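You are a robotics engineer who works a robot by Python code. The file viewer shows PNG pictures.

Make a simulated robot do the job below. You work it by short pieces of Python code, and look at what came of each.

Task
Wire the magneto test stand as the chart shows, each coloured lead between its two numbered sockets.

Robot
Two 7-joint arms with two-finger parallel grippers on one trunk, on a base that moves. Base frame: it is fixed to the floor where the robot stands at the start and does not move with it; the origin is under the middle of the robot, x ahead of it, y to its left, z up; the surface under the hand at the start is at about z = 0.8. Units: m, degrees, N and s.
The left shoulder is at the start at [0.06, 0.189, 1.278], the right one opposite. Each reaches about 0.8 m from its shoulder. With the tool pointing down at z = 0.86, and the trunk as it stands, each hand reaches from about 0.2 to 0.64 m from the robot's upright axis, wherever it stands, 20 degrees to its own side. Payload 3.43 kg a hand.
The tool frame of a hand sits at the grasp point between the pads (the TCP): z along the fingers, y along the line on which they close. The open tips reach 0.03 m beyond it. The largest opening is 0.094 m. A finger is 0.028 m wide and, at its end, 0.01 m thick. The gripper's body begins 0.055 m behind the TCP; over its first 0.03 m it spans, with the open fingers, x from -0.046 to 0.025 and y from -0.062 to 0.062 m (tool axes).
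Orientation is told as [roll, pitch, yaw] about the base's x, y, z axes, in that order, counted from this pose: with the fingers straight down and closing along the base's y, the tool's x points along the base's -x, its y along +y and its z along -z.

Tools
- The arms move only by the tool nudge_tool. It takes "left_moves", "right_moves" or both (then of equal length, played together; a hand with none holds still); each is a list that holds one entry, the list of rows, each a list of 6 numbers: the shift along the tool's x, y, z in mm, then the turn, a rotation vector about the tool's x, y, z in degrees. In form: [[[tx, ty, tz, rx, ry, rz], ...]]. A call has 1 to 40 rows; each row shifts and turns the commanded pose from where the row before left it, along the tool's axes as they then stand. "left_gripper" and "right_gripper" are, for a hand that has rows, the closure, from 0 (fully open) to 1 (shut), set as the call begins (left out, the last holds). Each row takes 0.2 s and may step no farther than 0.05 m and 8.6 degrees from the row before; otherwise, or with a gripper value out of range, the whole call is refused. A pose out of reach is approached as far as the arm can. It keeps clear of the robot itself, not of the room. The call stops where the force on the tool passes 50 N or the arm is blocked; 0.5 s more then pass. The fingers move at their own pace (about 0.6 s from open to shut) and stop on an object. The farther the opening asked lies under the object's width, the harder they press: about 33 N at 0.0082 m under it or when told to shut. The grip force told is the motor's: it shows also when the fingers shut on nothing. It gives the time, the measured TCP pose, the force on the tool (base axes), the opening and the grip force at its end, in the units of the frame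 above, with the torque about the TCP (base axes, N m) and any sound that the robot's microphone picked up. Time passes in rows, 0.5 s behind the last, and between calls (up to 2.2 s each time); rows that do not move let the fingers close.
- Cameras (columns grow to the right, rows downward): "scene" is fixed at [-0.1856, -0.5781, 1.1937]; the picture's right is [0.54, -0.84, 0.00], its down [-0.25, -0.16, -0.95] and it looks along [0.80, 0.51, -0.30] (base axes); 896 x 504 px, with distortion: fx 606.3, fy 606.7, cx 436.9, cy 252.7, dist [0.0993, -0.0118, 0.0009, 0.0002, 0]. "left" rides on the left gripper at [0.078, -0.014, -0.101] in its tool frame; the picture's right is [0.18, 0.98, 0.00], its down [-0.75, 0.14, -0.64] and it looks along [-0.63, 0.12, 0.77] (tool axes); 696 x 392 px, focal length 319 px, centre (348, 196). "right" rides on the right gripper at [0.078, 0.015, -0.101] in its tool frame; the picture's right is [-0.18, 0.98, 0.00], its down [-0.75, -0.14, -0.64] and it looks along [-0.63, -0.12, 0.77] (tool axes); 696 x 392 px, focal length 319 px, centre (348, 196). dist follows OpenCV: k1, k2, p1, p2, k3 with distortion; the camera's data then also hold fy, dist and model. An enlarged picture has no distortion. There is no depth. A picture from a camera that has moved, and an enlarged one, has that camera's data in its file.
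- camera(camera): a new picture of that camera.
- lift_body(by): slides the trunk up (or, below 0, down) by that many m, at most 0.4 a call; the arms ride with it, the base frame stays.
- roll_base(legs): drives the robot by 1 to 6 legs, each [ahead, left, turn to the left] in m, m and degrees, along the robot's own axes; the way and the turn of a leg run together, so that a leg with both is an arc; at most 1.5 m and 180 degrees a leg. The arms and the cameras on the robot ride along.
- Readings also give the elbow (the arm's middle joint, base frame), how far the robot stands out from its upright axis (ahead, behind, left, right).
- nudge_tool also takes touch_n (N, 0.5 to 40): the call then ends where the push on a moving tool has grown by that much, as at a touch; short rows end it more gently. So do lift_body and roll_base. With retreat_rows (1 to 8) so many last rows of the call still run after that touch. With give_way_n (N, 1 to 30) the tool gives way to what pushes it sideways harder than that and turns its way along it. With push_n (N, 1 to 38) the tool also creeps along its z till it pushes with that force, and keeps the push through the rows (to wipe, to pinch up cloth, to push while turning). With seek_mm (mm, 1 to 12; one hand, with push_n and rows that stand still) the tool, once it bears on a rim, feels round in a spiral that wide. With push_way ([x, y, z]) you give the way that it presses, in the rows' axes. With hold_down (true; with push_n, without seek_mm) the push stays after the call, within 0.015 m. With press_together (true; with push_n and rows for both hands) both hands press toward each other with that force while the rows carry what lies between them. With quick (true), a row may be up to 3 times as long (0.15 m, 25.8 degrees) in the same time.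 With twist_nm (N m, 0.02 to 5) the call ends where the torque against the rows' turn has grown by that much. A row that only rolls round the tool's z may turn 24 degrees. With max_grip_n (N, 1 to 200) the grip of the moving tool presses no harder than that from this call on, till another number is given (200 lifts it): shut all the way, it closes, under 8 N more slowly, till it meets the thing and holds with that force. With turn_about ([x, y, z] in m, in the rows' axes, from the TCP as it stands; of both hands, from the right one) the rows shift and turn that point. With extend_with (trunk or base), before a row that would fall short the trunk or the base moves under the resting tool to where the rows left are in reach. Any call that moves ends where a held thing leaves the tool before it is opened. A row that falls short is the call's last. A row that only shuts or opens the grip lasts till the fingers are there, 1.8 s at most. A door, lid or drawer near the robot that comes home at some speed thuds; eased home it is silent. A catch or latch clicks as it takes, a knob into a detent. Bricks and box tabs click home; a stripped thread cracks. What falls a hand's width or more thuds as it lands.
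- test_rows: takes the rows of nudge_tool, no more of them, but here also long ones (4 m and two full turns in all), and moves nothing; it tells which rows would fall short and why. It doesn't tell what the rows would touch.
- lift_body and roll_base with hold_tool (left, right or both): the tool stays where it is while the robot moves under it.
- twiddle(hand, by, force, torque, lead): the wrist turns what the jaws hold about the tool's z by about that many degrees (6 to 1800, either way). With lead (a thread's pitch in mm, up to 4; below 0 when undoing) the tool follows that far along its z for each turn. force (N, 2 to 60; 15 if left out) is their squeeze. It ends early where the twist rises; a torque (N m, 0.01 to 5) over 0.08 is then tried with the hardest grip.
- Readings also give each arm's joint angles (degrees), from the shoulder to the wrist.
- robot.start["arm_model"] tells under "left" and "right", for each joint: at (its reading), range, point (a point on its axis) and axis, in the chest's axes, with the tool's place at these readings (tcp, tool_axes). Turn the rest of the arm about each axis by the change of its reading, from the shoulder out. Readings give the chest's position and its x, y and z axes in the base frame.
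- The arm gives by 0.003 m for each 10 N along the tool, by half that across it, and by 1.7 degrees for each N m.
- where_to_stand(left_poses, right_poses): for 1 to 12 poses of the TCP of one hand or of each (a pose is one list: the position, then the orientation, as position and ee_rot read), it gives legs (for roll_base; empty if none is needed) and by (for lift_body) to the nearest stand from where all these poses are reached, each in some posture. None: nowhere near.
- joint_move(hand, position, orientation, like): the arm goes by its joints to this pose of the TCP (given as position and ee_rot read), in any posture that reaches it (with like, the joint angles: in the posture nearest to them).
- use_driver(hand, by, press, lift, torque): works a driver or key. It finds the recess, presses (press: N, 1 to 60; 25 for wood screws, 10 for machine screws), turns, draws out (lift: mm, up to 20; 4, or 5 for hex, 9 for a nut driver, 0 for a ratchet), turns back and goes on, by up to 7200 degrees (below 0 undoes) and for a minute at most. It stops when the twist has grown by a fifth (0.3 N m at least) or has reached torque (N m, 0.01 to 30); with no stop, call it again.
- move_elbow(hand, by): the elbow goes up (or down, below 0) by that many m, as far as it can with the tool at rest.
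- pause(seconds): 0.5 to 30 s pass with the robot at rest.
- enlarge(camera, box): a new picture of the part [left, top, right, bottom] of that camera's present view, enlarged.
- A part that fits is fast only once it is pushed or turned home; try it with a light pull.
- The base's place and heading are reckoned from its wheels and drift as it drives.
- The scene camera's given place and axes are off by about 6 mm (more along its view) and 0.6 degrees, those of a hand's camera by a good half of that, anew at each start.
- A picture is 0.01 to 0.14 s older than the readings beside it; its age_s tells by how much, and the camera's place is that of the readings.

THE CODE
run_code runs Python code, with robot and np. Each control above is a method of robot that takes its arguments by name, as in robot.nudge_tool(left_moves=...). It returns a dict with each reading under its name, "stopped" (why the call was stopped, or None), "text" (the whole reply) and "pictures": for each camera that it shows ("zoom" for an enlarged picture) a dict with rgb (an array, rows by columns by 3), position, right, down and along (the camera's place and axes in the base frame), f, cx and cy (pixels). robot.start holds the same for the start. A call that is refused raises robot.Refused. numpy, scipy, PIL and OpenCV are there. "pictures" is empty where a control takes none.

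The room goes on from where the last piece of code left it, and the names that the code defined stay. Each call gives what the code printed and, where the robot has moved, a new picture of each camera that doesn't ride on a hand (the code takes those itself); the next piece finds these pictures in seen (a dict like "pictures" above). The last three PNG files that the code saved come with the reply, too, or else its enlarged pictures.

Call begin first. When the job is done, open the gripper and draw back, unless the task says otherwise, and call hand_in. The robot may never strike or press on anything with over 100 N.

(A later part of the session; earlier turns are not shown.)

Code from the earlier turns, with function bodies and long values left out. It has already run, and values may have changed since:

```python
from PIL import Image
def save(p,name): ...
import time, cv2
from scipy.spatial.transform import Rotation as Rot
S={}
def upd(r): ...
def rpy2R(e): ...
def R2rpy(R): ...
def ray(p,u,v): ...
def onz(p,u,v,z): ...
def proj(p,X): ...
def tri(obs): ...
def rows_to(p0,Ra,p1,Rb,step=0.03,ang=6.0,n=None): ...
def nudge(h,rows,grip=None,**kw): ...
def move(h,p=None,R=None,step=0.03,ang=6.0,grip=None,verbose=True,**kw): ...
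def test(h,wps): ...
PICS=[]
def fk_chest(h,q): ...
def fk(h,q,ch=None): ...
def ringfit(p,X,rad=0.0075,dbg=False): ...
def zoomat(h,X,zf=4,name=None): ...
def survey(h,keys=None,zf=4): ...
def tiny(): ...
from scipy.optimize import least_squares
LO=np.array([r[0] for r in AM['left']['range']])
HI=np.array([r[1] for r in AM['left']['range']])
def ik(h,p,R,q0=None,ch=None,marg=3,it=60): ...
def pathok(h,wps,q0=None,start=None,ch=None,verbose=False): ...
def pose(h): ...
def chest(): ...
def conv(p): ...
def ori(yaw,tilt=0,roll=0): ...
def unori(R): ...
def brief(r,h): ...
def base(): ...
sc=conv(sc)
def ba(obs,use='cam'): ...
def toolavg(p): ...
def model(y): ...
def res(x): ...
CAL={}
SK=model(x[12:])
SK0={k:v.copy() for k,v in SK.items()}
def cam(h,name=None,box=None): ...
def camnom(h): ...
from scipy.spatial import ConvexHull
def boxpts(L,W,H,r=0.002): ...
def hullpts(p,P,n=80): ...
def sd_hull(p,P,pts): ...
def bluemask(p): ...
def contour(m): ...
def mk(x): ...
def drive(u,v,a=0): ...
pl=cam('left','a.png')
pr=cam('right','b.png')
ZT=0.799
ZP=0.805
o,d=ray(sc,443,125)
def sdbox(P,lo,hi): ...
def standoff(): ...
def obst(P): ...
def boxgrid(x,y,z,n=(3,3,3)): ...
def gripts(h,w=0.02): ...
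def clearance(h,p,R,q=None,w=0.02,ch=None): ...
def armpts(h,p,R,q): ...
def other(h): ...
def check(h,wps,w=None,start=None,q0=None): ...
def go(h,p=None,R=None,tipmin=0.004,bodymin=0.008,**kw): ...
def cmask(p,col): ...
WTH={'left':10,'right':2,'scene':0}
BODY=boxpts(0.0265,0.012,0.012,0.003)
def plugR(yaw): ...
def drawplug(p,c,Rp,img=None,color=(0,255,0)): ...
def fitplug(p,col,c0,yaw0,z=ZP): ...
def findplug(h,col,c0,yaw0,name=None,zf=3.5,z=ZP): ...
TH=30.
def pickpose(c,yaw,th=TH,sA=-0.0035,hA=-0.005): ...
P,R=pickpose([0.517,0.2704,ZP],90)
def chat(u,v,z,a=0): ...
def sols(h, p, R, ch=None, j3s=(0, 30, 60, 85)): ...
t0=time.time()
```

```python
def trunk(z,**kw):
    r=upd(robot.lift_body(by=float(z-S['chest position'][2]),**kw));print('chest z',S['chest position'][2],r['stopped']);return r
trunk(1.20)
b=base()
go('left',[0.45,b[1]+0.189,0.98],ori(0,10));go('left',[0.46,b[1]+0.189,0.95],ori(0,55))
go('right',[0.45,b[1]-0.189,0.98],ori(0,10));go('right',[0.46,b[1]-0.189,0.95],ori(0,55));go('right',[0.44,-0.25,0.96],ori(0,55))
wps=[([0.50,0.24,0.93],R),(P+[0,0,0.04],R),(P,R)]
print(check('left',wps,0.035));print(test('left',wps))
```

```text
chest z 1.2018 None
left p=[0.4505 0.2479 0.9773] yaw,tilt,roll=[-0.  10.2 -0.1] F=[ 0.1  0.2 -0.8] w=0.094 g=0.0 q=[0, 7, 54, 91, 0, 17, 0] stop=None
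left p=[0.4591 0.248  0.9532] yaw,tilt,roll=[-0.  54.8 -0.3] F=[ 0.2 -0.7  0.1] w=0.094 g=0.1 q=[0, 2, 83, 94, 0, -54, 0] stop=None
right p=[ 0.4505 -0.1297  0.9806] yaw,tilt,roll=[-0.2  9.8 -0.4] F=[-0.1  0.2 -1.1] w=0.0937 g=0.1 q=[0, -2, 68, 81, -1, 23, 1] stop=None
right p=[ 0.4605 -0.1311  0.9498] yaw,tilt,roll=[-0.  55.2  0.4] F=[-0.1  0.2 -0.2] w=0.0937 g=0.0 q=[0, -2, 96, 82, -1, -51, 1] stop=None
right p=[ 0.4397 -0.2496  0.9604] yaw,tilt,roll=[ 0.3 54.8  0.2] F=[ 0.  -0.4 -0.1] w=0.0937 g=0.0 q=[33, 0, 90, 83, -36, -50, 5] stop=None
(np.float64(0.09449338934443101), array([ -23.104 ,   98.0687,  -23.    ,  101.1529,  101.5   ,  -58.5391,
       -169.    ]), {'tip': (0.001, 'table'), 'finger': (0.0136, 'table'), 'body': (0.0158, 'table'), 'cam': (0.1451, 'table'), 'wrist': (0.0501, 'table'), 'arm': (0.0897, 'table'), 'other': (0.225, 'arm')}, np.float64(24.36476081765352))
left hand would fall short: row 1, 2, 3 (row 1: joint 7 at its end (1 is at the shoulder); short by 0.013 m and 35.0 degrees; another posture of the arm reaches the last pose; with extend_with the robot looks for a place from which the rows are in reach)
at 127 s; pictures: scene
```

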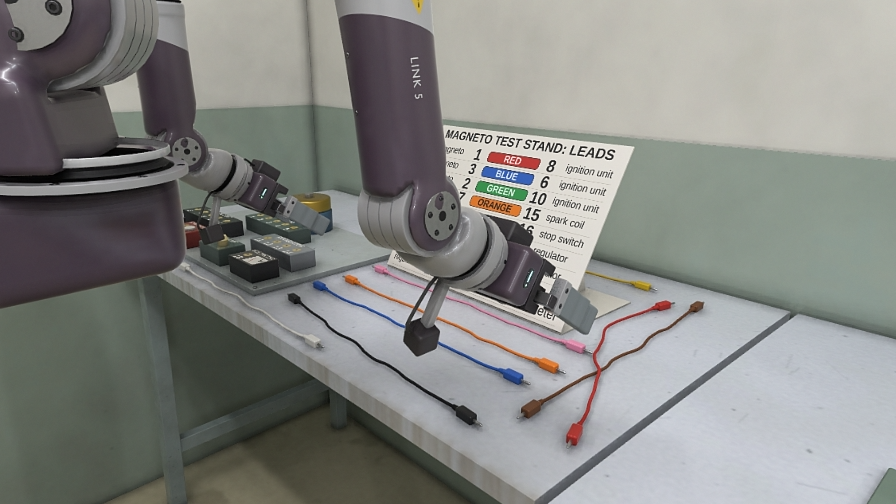

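```python
b=base()
go('right',[0.44,b[1]-0.189,0.96],ori(0,55));go('right',[0.42,b[1]-0.189,0.98],ori(0,0));go('right',[0.29,-0.15,0.95],ori(0,-10))
pa=cam('right','a.png')
go('right',[0.30,0.0,0.95],ori(-45,-10))
pb=cam('right','b.png')
go('left',[0.42,b[1]+0.189,0.98],ori(0,0));go('left',[0.30,0.40,0.97],ori(70,-5))
pc=cam('left','c.png')
```

```text
right p=[ 0.44   -0.1305  0.9585] yaw,tilt,roll=[ 0.  55.1 -0.1] F=[-0.3 -0.2  0.8] w=0.0937 g=0.1 q=[0, -6, 95, 88, 0, -53, 0] stop=None
right p=[ 0.4206 -0.1301  0.9793] yaw,tilt,roll=[0.  0.1 0. ] F=[ 1.  -0.6  0.2] w=0.0937 g=0.1 q=[0, 7, 60, 85, 0, 28, 0] stop=None
right p=[ 0.2892 -0.1499  0.9505] yaw,tilt,roll=[ 0.1 -9.7  0. ] F=[-0.1  0.2  0.4] w=0.0937 g=0.1 q=[5, -3, 68, 102, -2, 22, -3] stop=None
right p=[ 0.3015 -0.0008  0.9491] yaw,tilt,roll=[-45.4 -10.3  -0.5] F=[-0.5  0.9  0.1] w=0.0937 g=0.1 q=[-23, 1, 64, 99, 27, 21, 43] stop=None
left p=[0.4201 0.247  0.9801] yaw,tilt,roll=[-0.1  0.2  0.3] F=[0.2 0.3 0.9] w=0.094 g=0.1 q=[0, 17, 42, 98, -1, 22, 1] stop=None
left p=[0.3001 0.4007 0.9699] yaw,tilt,roll=[69.8 -5.   0.1] F=[-0.4 -0.  -0.3] w=0.094 g=0.2 q=[37, 10, 47, 109, 8, 18, 25] stop=None
at 141 s; pictures: scene, a.png, b.png, c.png
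```

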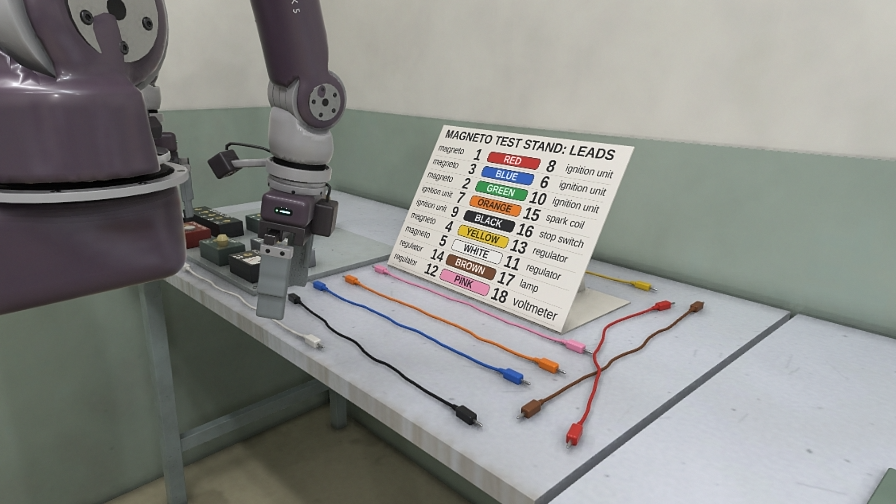

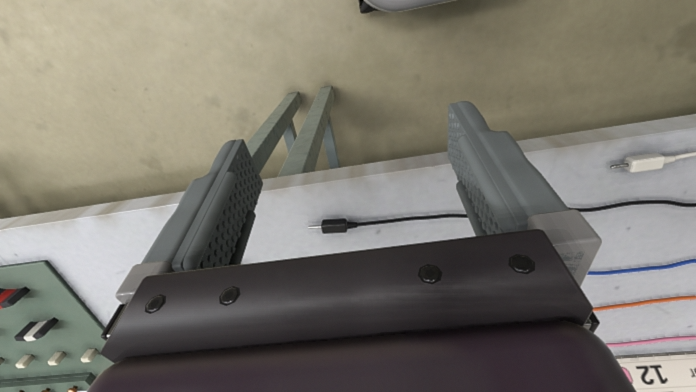

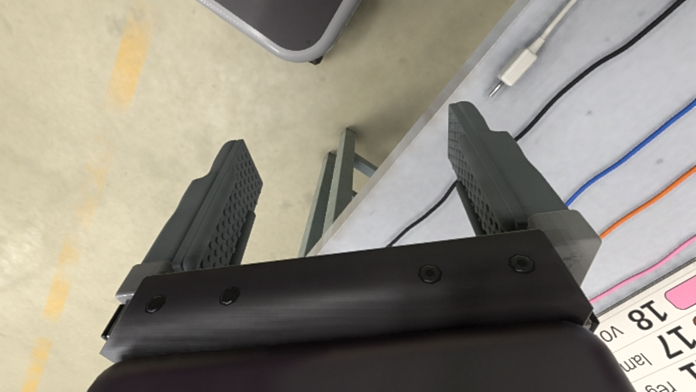

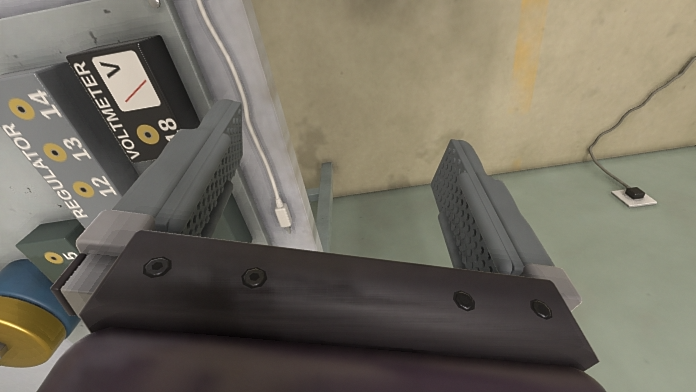

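```python
print('right leg',onz(pa,333,88,0),onz(pa,322,87,0),onz(pb,354,131,0),'left leg',onz(pc,331,163,0),onz(pc,321,164,0),'wall',onz(pc,500,172,0))
print('base corner',tri([(pa,362,13),(pb,317,65)]),'edge',onz(pa,500,141,ZT),onz(pa,100,211,ZT))
for z in(0.15,0.2,0.25):print(z,onz(pb,305,62,z),onz(pb,250,36,z),onz(pb,340,25,z))
for th in(35,40,45):
  for bu in(0.1,0.15,0.2,0.25):
    s=''
    for lane in(0.42,0.47,0.52,0.575):
        P,R=pickpose([lane,0.27,ZP],90,th);best=99
        for z in(1.2,1.27,1.34):
            for j3 in(10,40,70,90):
                ch=chat(bu,0.06,z);q=np.array([0,50,j3,100-j3/2,-60,45,-20],float)
                for k in range(30):
                    t,Rc,pts,axs=fk('left',q,ch);e=np.r_[P-t,0.3*Rot.from_matrix(R@Rc.T).as_rotvec()]
                    if np.linalg.norm(e)<5e-4:break
                    J=np.r_[np.cross(axs,t-pts).T,0.3*axs.T];J[:,2]=0
                    dq=np.degrees(J.T@np.linalg.solve(J@J.T+1e-4*np.eye(6),e));q+=dq*min(1,30/np.abs(dq).max())
                else:continue
                if (q[:4]>LO[:4]).all() and (q[:4]<HI[:4]).all() and 0<q[5]<best:best=q[5];bz=(z,j3)
        s+=f' {lane}:{best:.0f}{bz}'
    print(th,bu,s)
```

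```text
right leg [ 0.4314 -0.256   0.    ] [ 0.4221 -0.2905  0.    ] [ 0.4505 -0.2541  0.    ] left leg [0.4306 0.9139 0.    ] [0.4693 0.9114 0.    ] wall [-0.2202  1.072   0.    ]
base corner [ 0.2379 -0.1301  0.0816] edge [ 0.3476 -0.0308  0.799 ] [ 0.3569 -0.4269  0.799 ]
0.15 [ 0.2085 -0.129   0.15  ] [ 0.058  -0.1561  0.15  ] [ 0.238  -0.0029  0.15  ]
0.2 [ 0.2119 -0.119   0.2   ] [ 0.0696 -0.1447  0.2   ] [0.2398 0.0002 0.2   ]
0.25 [ 0.2153 -0.109   0.25  ] [ 0.0812 -0.1332  0.25  ] [0.2416 0.0033 0.25  ]
35 0.1  0.42:51(1.2, 10) 0.47:55(1.2, 10) 0.52:60(1.2, 10) 0.575:65(1.2, 10)
35 0.15  0.42:46(1.2, 10) 0.47:51(1.2, 10) 0.52:55(1.2, 10) 0.575:60(1.2, 10)
35 0.2  0.42:40(1.2, 10) 0.47:46(1.2, 10) 0.52:51(1.2, 10) 0.575:56(1.2, 10)
35 0.25  0.42:32(1.2, 10) 0.47:40(1.2, 10) 0.52:46(1.2, 10) 0.575:51(1.2, 10)
40 0.1  0.42:46(1.2, 10) 0.47:50(1.2, 10) 0.52:54(1.2, 10) 0.575:60(1.2, 10)
40 0.15  0.42:41(1.2, 10) 0.47:46(1.2, 10) 0.52:50(1.2, 10) 0.575:55(1.2, 10)
40 0.2  0.42:36(1.2, 10) 0.47:41(1.2, 10) 0.52:46(1.2, 10) 0.575:50(1.2, 10)
40 0.25  0.42:28(1.2, 10) 0.47:36(1.2, 10) 0.52:41(1.2, 10) 0.575:46(1.2, 10)
45 0.1  0.42:41(1.27, 10) 0.47:44(1.27, 10) 0.52:48(1.27, 10) 0.575:54(1.2, 10)
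45 0.15  0.42:37(1.27, 10) 0.47:41(1.27, 10) 0.52:44(1.27, 10) 0.575:49(1.27, 10)
45 0.2  0.42:33(1.2, 10) 0.47:37(1.27, 10) 0.52:41(1.27, 10) 0.575:45(1.27, 10)
45 0.25  0.42:26(1.2, 10) 0.47:33(1.2, 10) 0.52:37(1.27, 10) 0.575:41(1.27, 10)
at 141 s; pictures: none, as the robot has not moved
```

```python
go('left',[0.30,0.30,1.0],ori(0,0));go('right',[0.30,-0.2,1.0],ori(0,0))
drive(0.225,0.07)
TH=36.
def pickpose(c,yaw,th=None,hA=-0.005,gap=0.0015):
    th=th or TH;sA=0.01325-gap-0.028*np.sin(np.radians(th))
    R=ori(yaw-180,-(90-th));a=plugR(yaw)[:,0]
    A=np.array(c)+a*sA+[0,0,hA]
    return A-R@[-0.014,0,0.03],R
P,R=pickpose([0.517,0.2704,ZP],90)
wps=[(P+[0,0,0.06],R),(P,R)]
print(check('left',wps,0.035));print(test('left',wps))
```

```text
left p=[0.2998 0.3001 1.0009] yaw,tilt,roll=[ 0.3 -0.   0. ] F=[-0.2 -0.1 -0.4] w=0.094 g=0.1 q=[14, -5, 48, 122, 0, 14, -14] stop=None
right p=[ 0.3016 -0.2004  1.001 ] yaw,tilt,roll=[0.2 0.1 0.4] F=[-1.1 -0.2 -0.9] w=0.0937 g=0.0 q=[18, -8, 58, 114, 2, 16, -20] stop=None
base [ 0.2263  0.0718 -0.3   ] None
(np.float64(9.907538302323243e-05), array([-37.4236,  58.6785,  49.9649,  76.1655, -55.5394,  51.1567,
         4.9505]), {'tip': (0.001, 'table'), 'finger': (0.0161, 'table'), 'body': (0.026, 'table'), 'cam': (0.1549, 'table'), 'wrist': (0.0642, 'table'), 'arm': (0.1004, 'table'), 'other': (0.149, 'arm')}, np.float64(9.966440212919784))
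every row is in reach
at 148 s; pictures: scene
```

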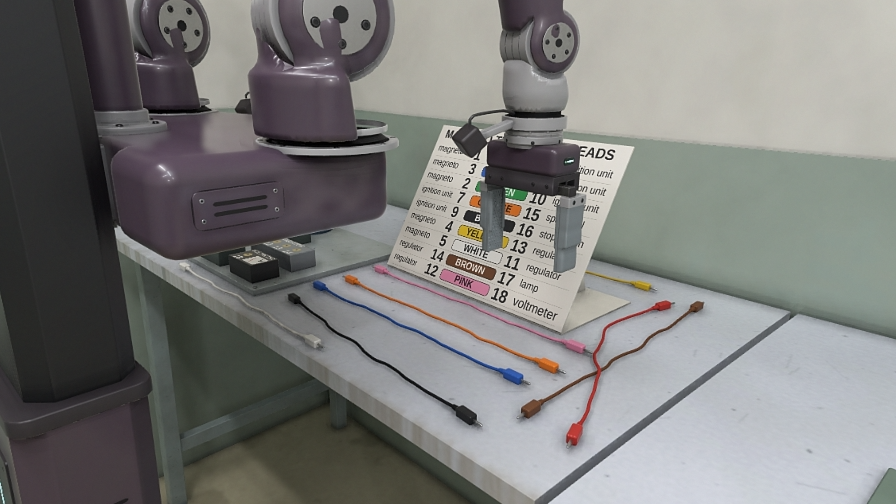

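```python
def gw(w): return float(np.clip(1-w/0.094,0,1))
go('left',P+[0,0,0.05],R,grip=gw(0.036))
upd(robot.pause(seconds=0.5))
cam('left','a.png')
c,y=findplug('left','blue',[0.517,0.2704],90,'b.png')
```

```text
left p=[0.5161 0.2492 0.8794] yaw,tilt,roll=[-89.7 -53.9   0.1] F=[0.5 0.6 0.7] w=0.0363 g=0.1 q=[-37, 40, 64, 76, -52, 54, 0] stop=None
blue plug c=[0.517  0.2712 0.805 ] yaw=89.6 rms=0.12mm n=64mm
at 152 s; pictures: scene, a.png, b.png
```

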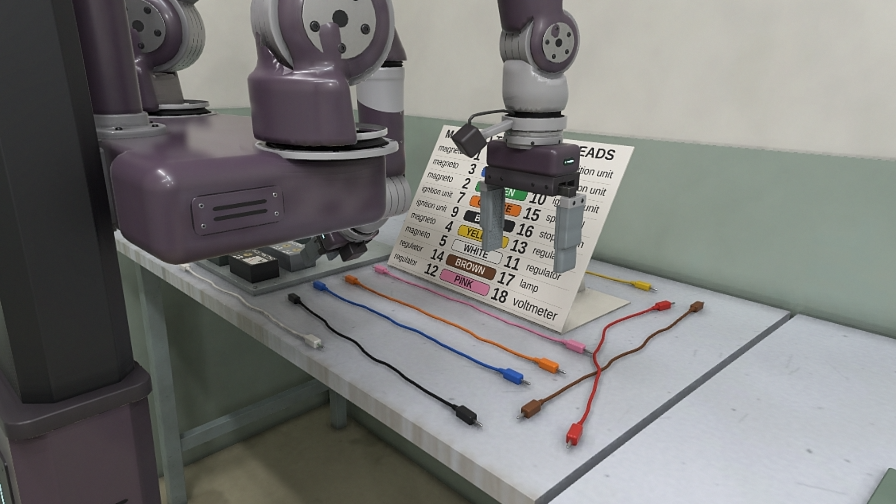

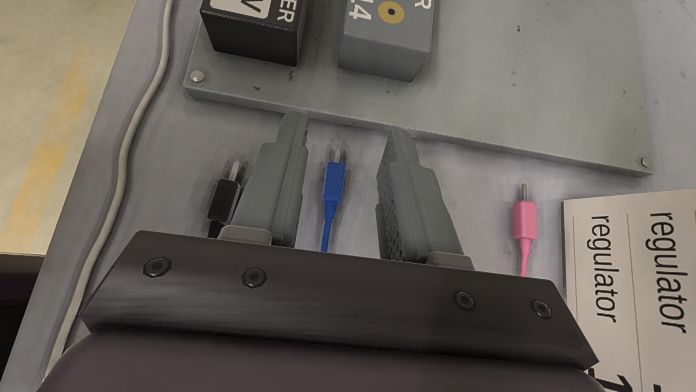

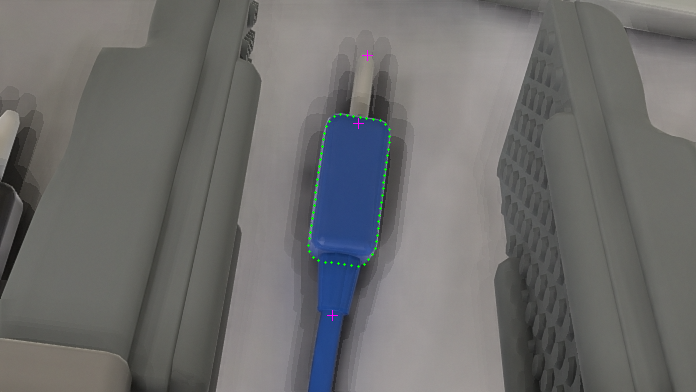

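```python
def creep(h,d,step=0.0005,**kw):
    p,R=pose(h);d=np.array(d,float);n=min(40,max(1,int(np.ceil(np.linalg.norm(d)/step))))
    r=nudge(h,rows_to(p,R,p+d,R,n=n),**kw);print(brief(r,h));return r
P,R=pickpose(c,y)
go('left',P+[0,0,0.005],R,step=0.012)
upd(robot.pause(seconds=0.5))
r=creep('left',[0,0,-0.009],0.0004,touch_n=3.5);print(r['text'][:300])
p_,R_=pose('left');print('corner z',(p_+R_@[-0.014,0,0.03])[2])
r=upd(robot.pause(seconds=0.6));print(brief(r,'left'))
cam('left','a.png',box=[248,60,448,260])
```

```text
left p=[0.5171 0.2505 0.8333] yaw,tilt,roll=[-90.4 -54.3  -0.1] F=[ 0.3  0.2 -0.1] w=0.0363 g=0.1 q=[-38, 50, 63, 68, -53, 54, 1] stop=None
left p=[0.5163 0.2511 0.8279] yaw,tilt,roll=[-90.4 -54.3   0. ] F=[-0.3  0.4  1.8] w=0.0363 g=0.1 q=[-37, 51, 63, 68, -54, 54, 1] stop=stopped in row 17 (left hand): the force on the tool changed by as much as was asked; the commanded pose now lies on the row's line, as far along as the tool got
time_s: 157.8
left_position: [0.5631, 0.1119, 0.8279]
left_ee_rot: [0.0, 54.3, -105.1]
left_ft_force: [-0.2, 0.5, 1.8]
left_ft_torque: [0.07, -0.07, 0.05]
left_width: 0.0363
left_gripper_force: 0.1
left_joint angles: [-37.4, 50.6, 62.7, 67.7, -53.6, 53.7, 1.0]
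left_elbow: [0.5012, -0.024, 1.2204]
ri
corner z 0.799024594282831
left p=[0.5163 0.2511 0.8279] yaw,tilt,roll=[-90.4 -54.3   0. ] F=[1.  1.4 3.7] w=0.0363 g=0.0 q=[-37, 51, 63, 68, -54, 54, 1] stop=None
at 158 s; pictures: scene, a.png
```

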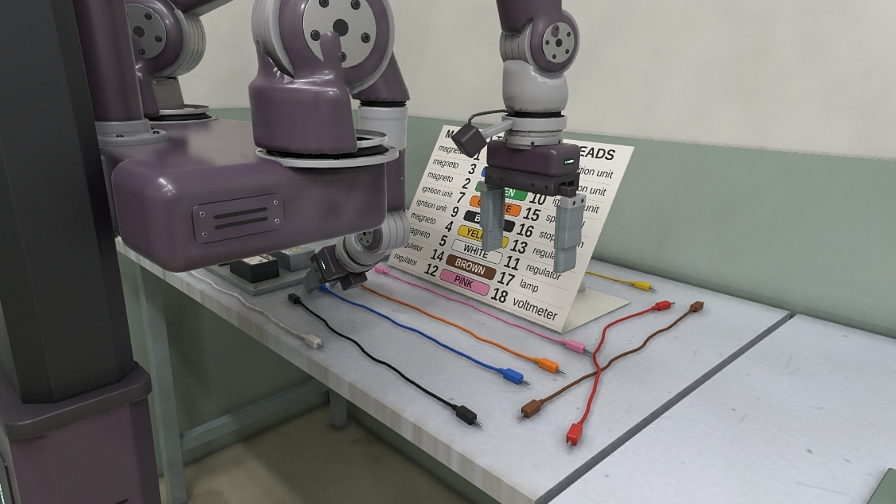

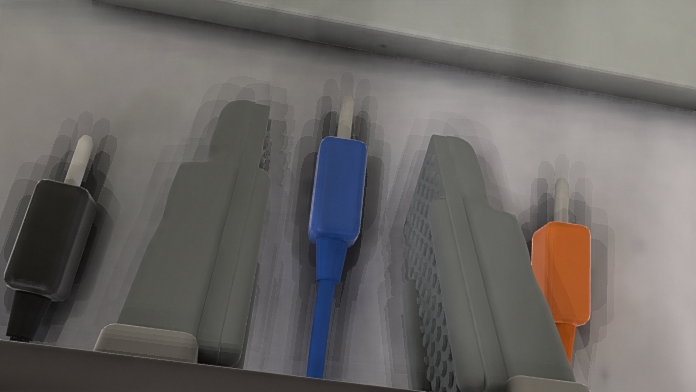

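```python
creep('left',[0,0,0.0012],0.0012)
r=nudge('left',[[0]*6]*1,grip=1.0,max_grip_n=60);print(brief(r,'left'))
r=upd(robot.pause(seconds=0.5));print(brief(r,'left'),S['chest position'])
BOX={'left':[268,70,428,230],'right':[268,70,428,230]}
g0=cam('left','a.png',box=BOX['left'])
p_,R_=pose('left');go('left',p_+[0,-0.005,0.04],tipmin=-1,step=0.012)
upd(robot.pause(seconds=0.5))
g1=cam('left','b.png',box=BOX['left'])
```

```text
left p=[0.5178 0.2499 0.8303] yaw,tilt,roll=[-90.3 -54.2  -0.1] F=[-0.5 -0.5  0.5] w=0.0363 g=0.1 q=[-37, 50, 63, 68, -54, 54, 1] stop=None
left p=[0.5178 0.2512 0.8298] yaw,tilt,roll=[-90.4 -54.2  -0.1] F=[ 1.3 -0.8  1.6] w=0.0106 g=33.1 q=[-37, 50, 63, 68, -54, 54, 1] stop=None
left p=[0.5175 0.2513 0.8297] yaw,tilt,roll=[-90.4 -54.2  -0.1] F=[ 0.9 -1.1  1.4] w=0.0106 g=33.2 q=[-37, 50, 63, 68, -54, 54, 1] stop=None [0.2392, 0.0085, 1.2131]
left p=[0.5181 0.2453 0.8694] yaw,tilt,roll=[-90.4 -54.   -0.1] F=[-0.6  0.2  0.1] w=0.0106 g=33.4 q=[-38, 40, 63, 76, -52, 54, -1] stop=None
at 162 s; pictures: scene, a.png, b.png
```

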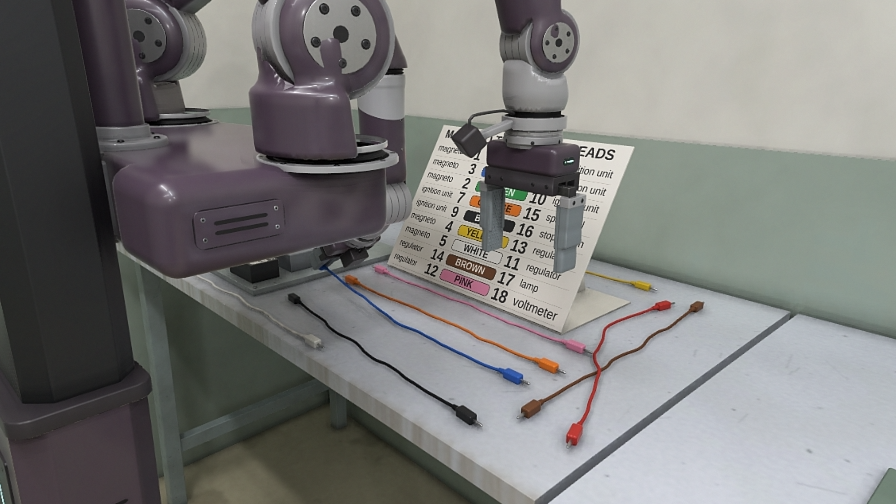

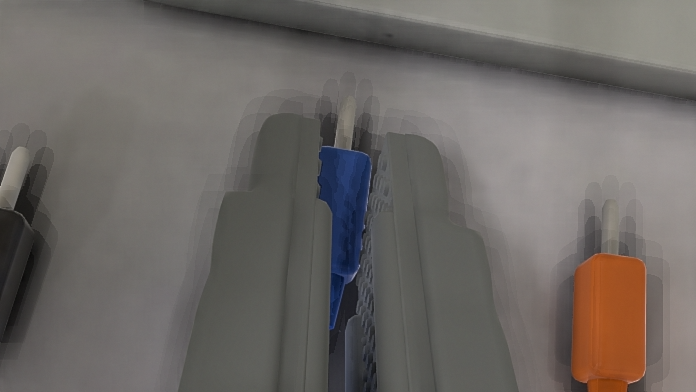

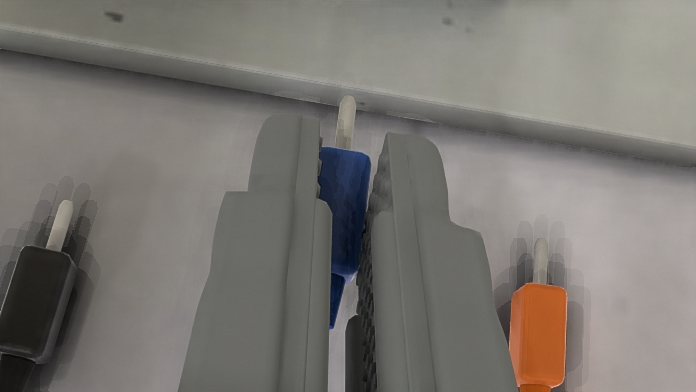

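```python
HELD={}
def setheld(h,p,tipuv,col):
    t,R=p['tool'];X=onz(p,*tipuv,ZP);tip=R.T@(X-t);a=R[:,2]*[1,1,0];a=R.T@(a/np.linalg.norm(a))
    HELD[h]=dict(tip=tip,a=a,col=col,uv=tipuv,ref=p['id']);print(h,'tip',tip*1000,'th',np.degrees(np.arctan2(a[0],a[2])),a)
setheld('left',g0,(348,95),'blue')
go('left',[0.52,0.21,0.91],ori(-75,0))
P,R=pickpose([0.5177,-0.171,ZP],-90)
go('right',P+[0,0,0.05],R,grip=gw(0.036))
upd(robot.pause(seconds=0.5))
cam('right','a.png')
c,y=findplug('right','blue',[0.5177,-0.171],-90,'b.png')
```

```text
left tip [ 8.4091 -0.3894 53.4028] th 35.86524981172803 [ 0.5859 -0.0001  0.8104]
left p=[0.5206 0.2109 0.9097] yaw,tilt,roll=[-74.9   0.3   0.3] F=[-0.   0.5  0.4] w=0.0106 g=33.0 q=[-11, 14, 54, 112, -46, 0, -17] stop=None
right p=[ 0.5177 -0.148   0.8786] yaw,tilt,roll=[ 90.1 -54.1   0.1] F=[0.1 0.  0.4] w=0.0361 g=0.1 q=[-31, 36, 68, 79, -60, 53, 2] stop=None
blue plug c=[ 0.5179 -0.1886  0.805 ] yaw=-87.8 rms=0.11mm n=63mm
at 169 s; pictures: scene, a.png, b.png
```

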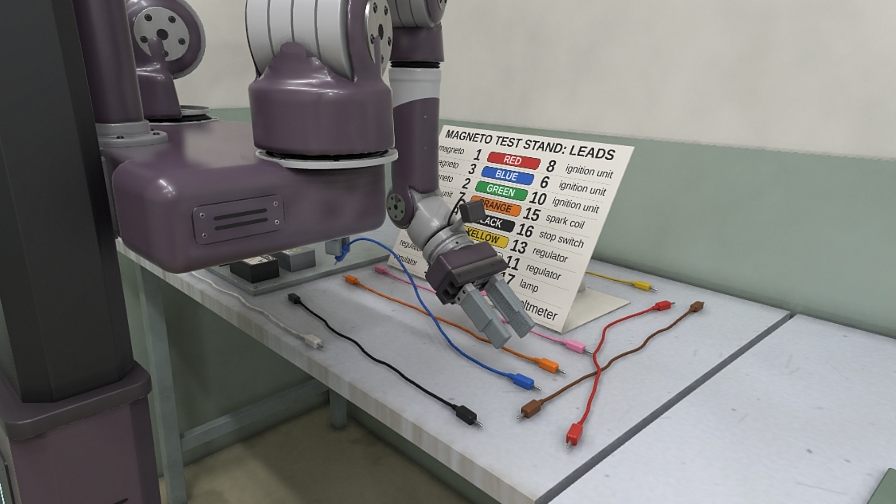

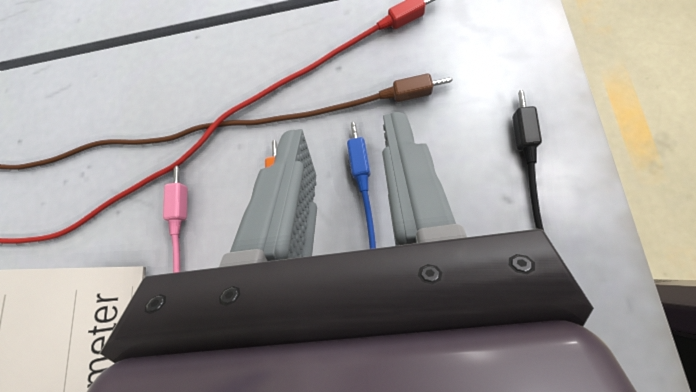

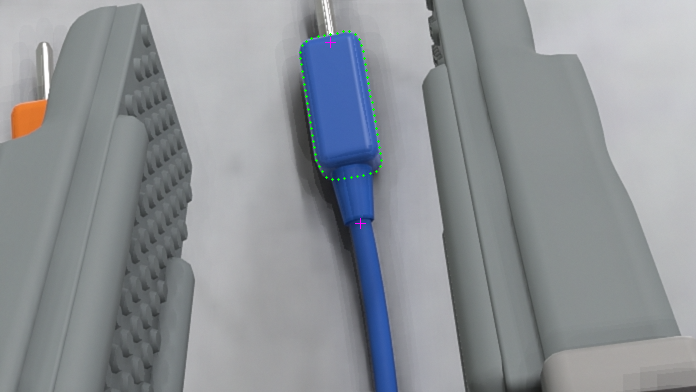

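```python
def mark(p,Xs,name):
    img=p['rgb'].copy()
    for X in Xs:cv2.drawMarker(img,tuple(int(round(t)) for t in proj(p,X)),(255,0,255),cv2.MARKER_CROSS,9,1)
    Image.fromarray(img).save(name)
def pick(h,col,c,y,th=None,name='a.png'):
    P,R=pickpose(c,y,th)
    go(h,P+[0,0,0.022],R,step=0.015,verbose=False);upd(robot.pause(seconds=0.5))
    c,y=findplug(h,col,c,y,None,zf=4);pf=PICS[-1];P,R=pickpose(c,y,th)
    P=P+(pose(h)[0]-pf['tool'][0])
    go(h,P+[0,0,0.003],R,step=0.01,tipmin=0,verbose=False)
    r=creep(h,[0,0,-0.007],0.0004,touch_n=3.5)
    p_,R_=pose(h);print('corner z',(p_+R_@[-0.014,0,0.03])[2])
    creep(h,[0,0,0.0011],0.0012)
    r=nudge(h,[[0]*6]*1,grip=1.0,max_grip_n=60);r=upd(robot.pause(seconds=0.5));print(brief(r,h))
    g=cam(h,box=BOX[h]);t,R=g['tool'];X=c+plugR(y)[:,0]*0.027
    tip=R.T@(X-t);tip[1]=0;a=R[:,2]*[1,1,0];a=R.T@(a/np.linalg.norm(a))
    HELD[h]=dict(tip=tip,a=a,col=col,ref=g['id'],uv=proj(g,t+R@tip));print('tip',tip*1000,'uv',HELD[h]['uv'])
    mark(g,[t+R@tip],name);return g
g0=pick('right','blue',c,y)
p_,R_=pose('right');go('right',p_+[0,0.005,0.04],tipmin=-1,step=0.012)
upd(robot.pause(seconds=0.5))
g1=cam('right','b.png',box=BOX['right'])
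```

```text
blue plug c=[ 0.5174 -0.1884  0.805 ] yaw=-87.9 rms=0.09mm n=65mm
right p=[ 0.5166 -0.1678  0.8296] yaw,tilt,roll=[ 92.  -53.8   0. ] F=[-0.2 -0.5  0.7] w=0.0361 g=0.1 q=[-28, 46, 70, 70, -69, 52, 7] stop=stopped in row 11 (right hand): the force on the tool changed by as much as was asked; the commanded pose now lies on the row's line, as far along as the tool got
corner z 0.8005843856013889
right p=[ 0.5164 -0.1683  0.8305] yaw,tilt,roll=[ 92.  -53.8   0. ] F=[-0.3  0.   0.1] w=0.0361 g=0.0 q=[-28, 46, 70, 70, -68, 52, 7] stop=None
right p=[ 0.5175 -0.1679  0.8301] yaw,tilt,roll=[ 92.  -53.8   0.1] F=[-0.1 -0.4  0.3] w=0.011 g=33.1 q=[-28, 46, 70, 70, -68, 52, 6] stop=None
tip [ 8.1337  0.     52.9587] uv [339.0029 100.5967]
right p=[ 0.517  -0.1624  0.8705] yaw,tilt,roll=[ 92.2 -53.9   0.1] F=[-0.   0.4  0.4] w=0.011 g=33.1 q=[-29, 36, 70, 78, -66, 52, 5] stop=None
at 178 s; pictures: scene, a.png, b.png
```

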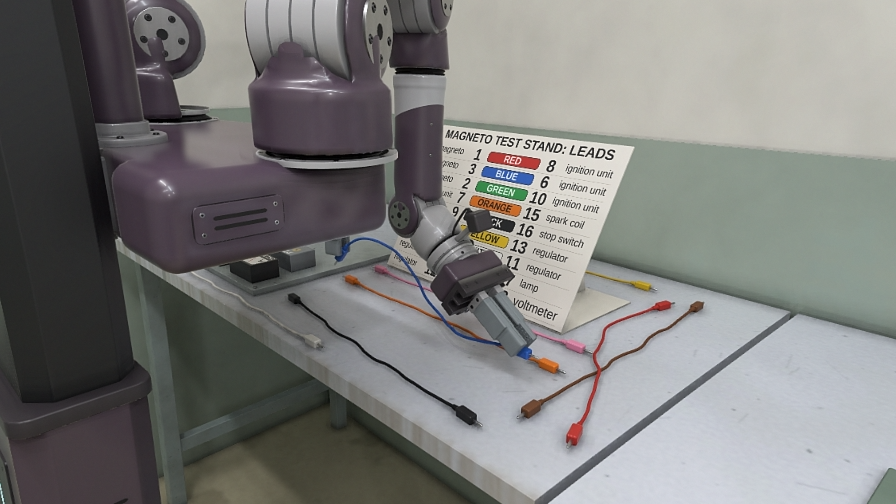

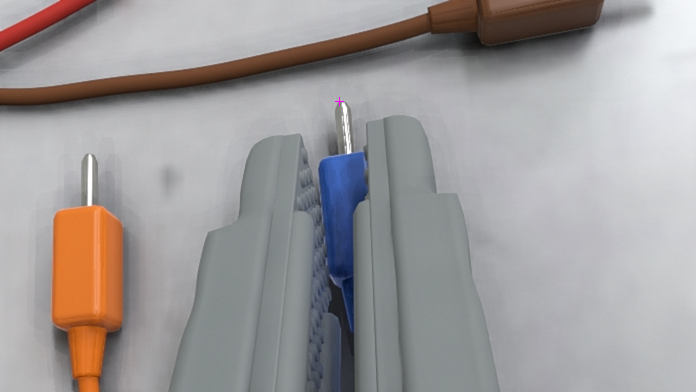

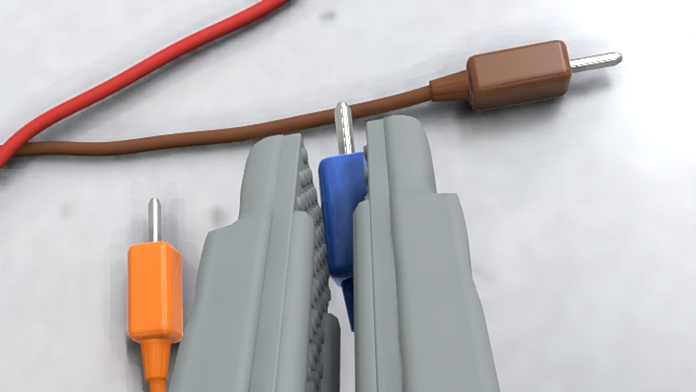

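```python
def settip(h,uv):
    g=PICS[HELD[h]['ref']];t,R=g['tool'];o,d=ray(g,*uv);o=R.T@(o-t);d=R.T@d;a=HELD[h]['a'];n=np.array([a[2],0,-a[0]])
    HELD[h]['tip']=o+d*((HELD[h]['tip']-o)@n)/(d@n);HELD[h]['uv']=uv;print(HELD[h]['tip']*1000)
settip('right',(342,101))
def go2(pl,Rl,pr,Rr,step=0.025,ang=5.0,tipmin=0.004,bodymin=0.008,**kw):
    T={'left':(np.array(pl,float),Rl),'right':(np.array(pr,float),Rr)};n=1
    for h,(p,R) in T.items():
        worst,q,cl,jump=check(h,[(p,R)]);cl.pop('other')
        if worst>0.002: raise RuntimeError(f'not reachable {h} {p} {unori(R)} {np.round(q)}')
        bad={k:v for k,v in cl.items() if v[0]<(tipmin if k=='tip' else bodymin)}
        if bad: raise RuntimeError(f'clearance {h} {bad}')
        n=max(n,len(rows_to(*pose(h),p,R,step,ang)))
    rows={h:rows_to(*pose(h),*T[h],n=n) for h in T}
    for i in range(0,n,40):
        r=upd(robot.nudge_tool(left_moves=[rows['left'][i:i+40]],right_moves=[rows['right'][i:i+40]],**kw))
        if r['stopped']:break
    for h in T:
        print(brief(r,h))
        if np.linalg.norm(pose(h)[0]-T[h][0])>0.006 or np.degrees(Rot.from_matrix(pose(h)[1].T@T[h][1]).magnitude())>2: raise RuntimeError('fell short: '+r['text'][:400])
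    return r
go('right',[0.52,-0.09,0.93],ori(75,0))
go2([0.54,0.21,1.0],ori(-60,0),[0.54,-0.07,1.0],ori(60,0))
drive(0.05,0.07)
b=base()
go2([0.52,b[1]+0.17,1.02],ori(0,5),[0.52,b[1]-0.17,1.02],ori(0,5))
cam('scene','a.png',box=[200,80,600,350])
```

```text
[ 8.0068  0.6279 52.7851]
right p=[ 0.5193 -0.0918  0.9278] yaw,tilt,roll=[75.  -0.1  0.1] F=[ 0.8 -0.8 -0.5] w=0.0109 g=33.5 q=[-7, 14, 50, 116, -55, 0, -12] stop=None
left p=[0.5388 0.2095 1.0004] yaw,tilt,roll=[-60.3  -0.1  -0.3] F=[0.7 0.3 0.5] w=0.0106 g=33.6 q=[-11, 29, 3, 142, 1, 7, -50] stop=None
right p=[ 0.541  -0.0672  1.0012] yaw,tilt,roll=[60. -0.  0.] F=[-0.1 -0.1 -0.2] w=0.0109 g=33.2 q=[-12, 11, 32, 125, 0, 12, -48] stop=None
base [0.054  0.0703 0.1   ] None
left p=[0.5153 0.24   1.0239] yaw,tilt,roll=[-0.   5.5  0. ] F=[-0.4  0.4 -0.2] w=0.0106 g=33.5 q=[-2, 38, -4, 115, -1, 25, 3] stop=None
Traceback (most recent call last):
  File "code31", line 26, in <module>
    go2([0.52,b[1]+0.17,1.02],ori(0,5),[0.52,b[1]-0.17,1.02],ori(0,5))
    ~~~^^^^^^^^^^^^^^^^^^^^^^^^^^^^^^^^^^^^^^^^^^^^^^^^^^^^^^^^^^^^^^^
  File "code31", line 20, in go2
    if np.linalg.norm(pose(h)[0]-T[h][0])>0.006 or np.degrees(Rot.from_matrix(pose(h)[1].T@T[h][1]).magnitude())>2: raise RuntimeError('fell short: '+r['text'][:400])
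                                                                                                                    ^^^^^^^^^^^^^^^^^^^^^^^^^^^^^^^^^^^^^^^^^^^^^^^^^^
RuntimeError: fell short: time_s: 189.1
left_position: [0.5593, 0.1014, 1.0239]
left_ee_rot: [0.0, -5.5, -14.7]
left_ft_force: [-0.3, 0.5, -0.2]
left_ft_torque: [0.02, 0.01, 0.02]
left_width: 0.0106
left_gripper_force: 33.5
left_joint angles: [-2.3, 38.1, -3.9, 115.3, -0.7, 25.0, 3.0]
left_elbow: [0.3772, 0.1539, 1.4467]
right_position: [0.4754, -0.2271, 1.0203]
right_ee_rot: [0.1, -5.1, -14.7]
right_ft_force: [0.3, 0.0, 0
at 189 s; pictures: scene
```

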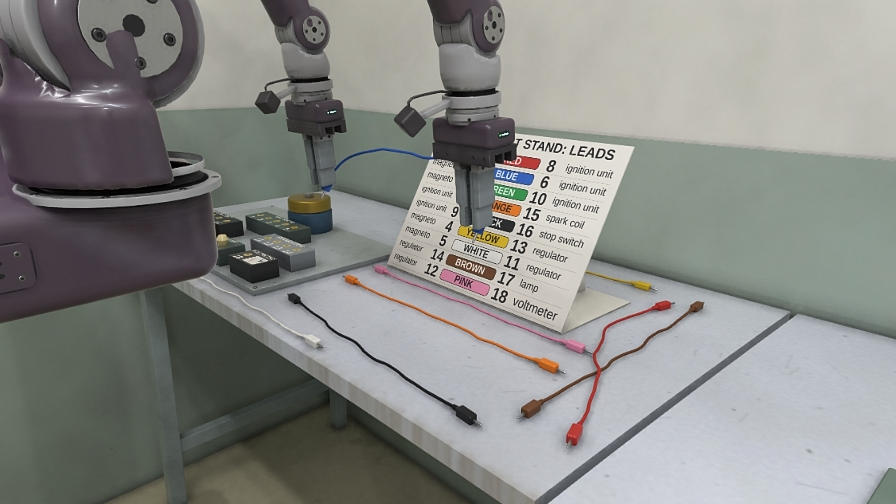

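```python
print(S['chest position'],S['left_joint angles'],S['right_joint angles'])
trunk(1.31)
b=base()
go2([0.50,b[1]+0.135,1.04],ori(-8,5),[0.50,b[1]-0.135,1.04],ori(8,5))
go2([0.53,b[1]+0.131,1.02],ori(-8,36),[0.53,b[1]-0.131,1.02],ori(8,36))
cam('scene','a.png',box=[200,60,600,330])
drive(0.07,0.66)
cam('left','b.png');cam('right','c.png');print(S['chest position'])
```

```text
[0.069, 0.0504, 1.206] [-2.3, 38.1, -3.9, 115.3, -0.7, 25.0, 3.0] [-3.4, 26.1, 20.7, 100.0, -0.7, 27.9, 4.0]
chest z 1.3095 None
left p=[0.4975 0.2051 1.0402] yaw,tilt,roll=[-8.   5.1 -0.1] F=[-0.2 -0.5 -0.2] w=0.0106 g=32.9 q=[-8, 47, 2, 114, 0, 12, 0] stop=None
right p=[ 0.4987 -0.0654  1.0419] yaw,tilt,roll=[ 7.7  5.  -0.1] F=[0.3 0.5 0.5] w=0.0109 g=32.9 q=[-8, 35, 26, 99, 0, 16, 1] stop=None
left p=[0.5321 0.2019 1.0204] yaw,tilt,roll=[-7.8 35.9  0.2] F=[ 0.3 -0.5 -0.2] w=0.0106 g=32.9 q=[-7, 47, 13, 121, 0, -37, 0] stop=None
right p=[ 0.5314 -0.062   1.0205] yaw,tilt,roll=[ 8.  35.7 -0.1] F=[-0.1 -0.  -0.7] w=0.0109 g=32.8 q=[-8, 32, 39, 104, 0, -31, 0] stop=None
base [ 0.0682  0.6562 -0.3   ] None
[0.235, 0.6172, 1.3026]
at 199 s; pictures: scene, a.png, b.png, c.png
```

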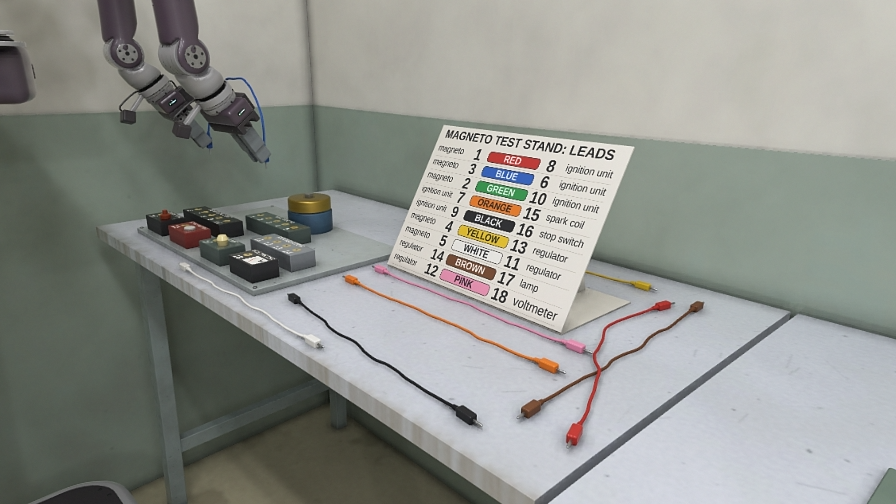

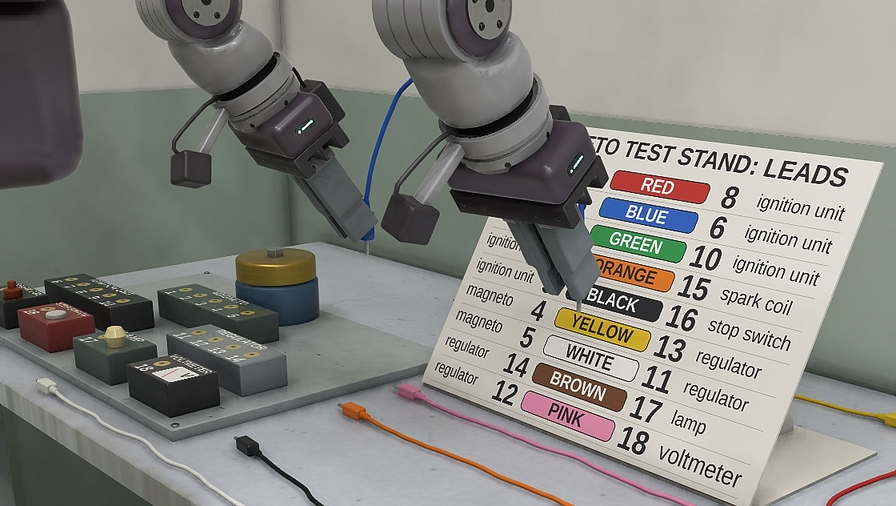

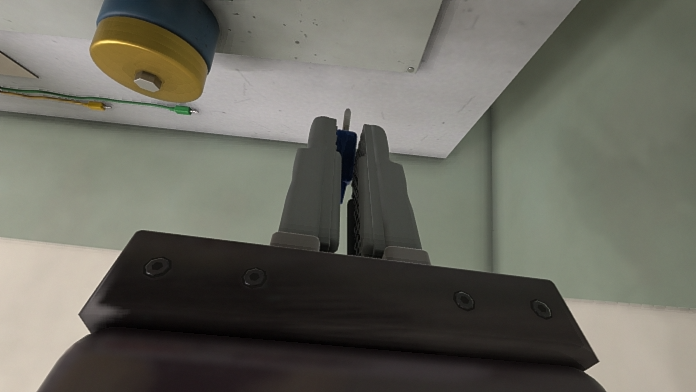

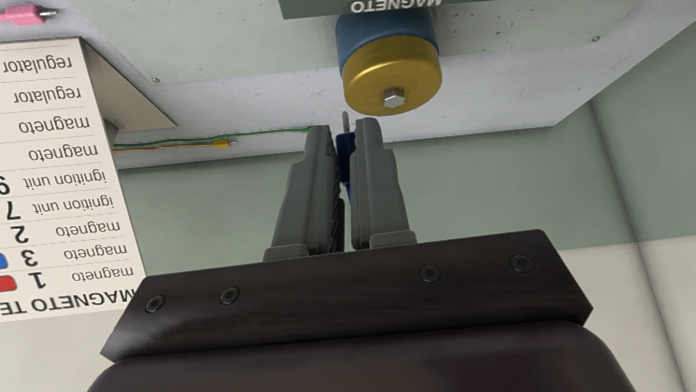

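```python
def heldth(h): a=HELD[h]['a'];return np.degrees(np.arctan2(a[0],a[2]))
def inspose(h,X,yaw,hgt=0,dt=0):
    R=ori(yaw,heldth(h)+dt);return np.array(X)+[0,0,hgt]-R@HELD[h]['tip'],R
def tipw(h):
    t,R=pose(h);return t+R@HELD[h]['tip']
def ringfit2(p,X,tol=1.6):
    # ring centre found on the plane of the sockets; copes with part cover
    im=p['rgb'];hsv=cv2.cvtColor(cv2.GaussianBlur(im,(3,3),0),cv2.COLOR_RGB2HSV)
    m=((hsv[...,0]>14)&(hsv[...,0]<32)&(hsv[...,1]>70)&(hsv[...,2]>70)).astype(np.uint8)
    cs,_=cv2.findContours(m,cv2.RETR_EXTERNAL,cv2.CHAIN_APPROX_NONE);best=None
    for k in cs:
        if len(k)<40:continue
        q=k[:,0,:].astype(float);q=q[(q[:,0]>1)&(q[:,0]<im.shape[1]-2)&(q[:,1]>1)&(q[:,1]<im.shape[0]-2)]
        if len(q)<40:continue
        d=np.outer((q[:,0]-p['cx'])/p['f'],p['right'])+np.outer((q[:,1]-p['cy'])/p['f'],p['down'])+p['along']
        if (d[:,2]>-0.05).any():continue
        W=(p['position']+d*((X[2]-p['position'][2])/d[:,2])[:,None])[:,:2]*1000
        if np.linalg.norm(W.mean(0)-X[:2]*1000)>8.5*tol+3 or np.ptp(W,axis=0).max()>24:continue
        f=lambda x:np.linalg.norm(W-x[:2],axis=1)-x[2]
        hh=W[ConvexHull(W).vertices];x=np.r_[(hh.min(0)+hh.max(0))/2,8.45]
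        for fs in(1,0.3,0.15):x=least_squares(lambda x:np.r_[f(x),(x[2]-8.45)*3],x,loss='cauchy',f_scale=fs).x
        ok=np.abs(f(x))<0.45;ang=np.arctan2(*(W[ok]-x[:2]).T[::-1]);cov=len(set((ang//(np.pi/12)).astype(int)))/24
        if cov>0.62 and 7.9<x[2]<9 and (best is None or cov>best[2]):best=(x[:2]/1000,x[2],cov)
    return best
def seesock(h,keys=None,zf=4,verbose=True,tol=1.6,name=None):
    found={};p0=camnom(h)
    for k in keys or sorted(SK):
        if k in found or k in USED:continue
        if np.dot(SK[k]-p0['position'],p0['along'])<0.03:continue
        c=proj(p0,SK[k])
        if not(5<c[0]<691 and 5<c[1]<250):continue
        p=zoomat(h,SK[k],zf,name)
        for j in SK:
            if j in found or j in USED:continue
            c=proj(p,SK[j])
            if not(0<c[0]<696 and 0<c[1]<392):continue
            b=ringfit2(p,SK[j],tol)
            if b:found[j]=b
    if verbose:print(h,{k:(np.round((b[0]-SK[k][:2])*1000,1).tolist(),round(float(b[1]),2),round(b[2],2)) for k,b in sorted(found.items())})
    return found
def refit(fs):
    A=np.array([SK0[k][:2] for f in fs for k in f]);B=np.array([f[k][0] for f in fs for k in f]);ca,cb=A.mean(0),B.mean(0)
    a=((A-ca)[:,0]*(B-cb)[:,1]-(A-ca)[:,1]*(B-cb)[:,0]).sum()/(((A-ca)**2).sum()+0.005)
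    M=np.array([[np.cos(a),-np.sin(a)],[np.sin(a),np.cos(a)]])
    for k in SK:SK[k]=np.r_[M@(SK0[k][:2]-ca)+cb,SK0[k][2]]
    print('stand offset',np.round((cb-ca)*1000,1),'rot',round(np.degrees(a),2),'rms',np.round(((A-ca)@M.T+cb-B).std(0)*1000,2))
USED={}
for k in SK:SK[k]=SK0[k].copy()
go2(*inspose('left',[0.45,0.80,0.845],0,0.085),*inspose('right',[0.47,0.56,0.845],0,0.085))
upd(robot.pause(seconds=0.5))
refit([seesock('left'),seesock('right')])
cam('left','a.png');cam('right','b.png')
```

```text
left p=[0.4278 0.7998 0.9773] yaw,tilt,roll=[ 0.1 35.7  0.2] F=[-0.4 -0.5  0. ] w=0.0106 g=33.0 q=[-14, 53, 28, 130, 10, -66, 8] stop=None
right p=[0.4461 0.5592 0.9782] yaw,tilt,roll=[ 0.3 35.9 -0.2] F=[-0.3  0.1  0.5] w=0.0109 g=32.9 q=[-25, 36, 50, 109, 19, -50, 8] stop=None
left {1: ([5.5, -3.6], 8.36, 1.0), 2: ([5.5, -3.4], 8.39, 1.0), 3: ([5.5, -3.1], 8.35, 0.92), 4: ([5.4, -3.1], 8.17, 1.0), 5: ([5.4, -3.0], 8.13, 1.0), 6: ([6.2, -3.8], 8.23, 1.0), 7: ([6.1, -3.9], 8.22, 1.0), 8: ([6.1, -3.9], 8.26, 1.0), 9: ([6.1, -3.9], 8.28, 0.75), 10: ([6.1, -3.9], 8.17, 0.71)}
right {1: ([7.8, -2.6], 8.2, 1.0), 2: ([7.8, -2.8], 8.28, 1.0), 3: ([7.7, -2.8], 8.41, 1.0), 4: ([7.6, -2.8], 8.3, 0.96), 5: ([7.5, -3.1], 8.19, 1.0), 8: ([7.9, -2.3], 8.33, 1.0), 9: ([7.9, -2.4], 8.3, 1.0), 10: ([7.8, -2.5], 8.3, 1.0), 11: ([7.4, -2.9], 8.03, 1.0), 12: ([7.4, -3.0], 8.01, 1.0), 13: ([7.4, -3.1], 7.97, 0.71), 14: ([7.3, -3.2], 7.95, 1.0)}
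stand offset [ 6.8 -3.1] rot 0.09 rms [0.93 0.49]
at 201 s; pictures: scene, a.png, b.png
```

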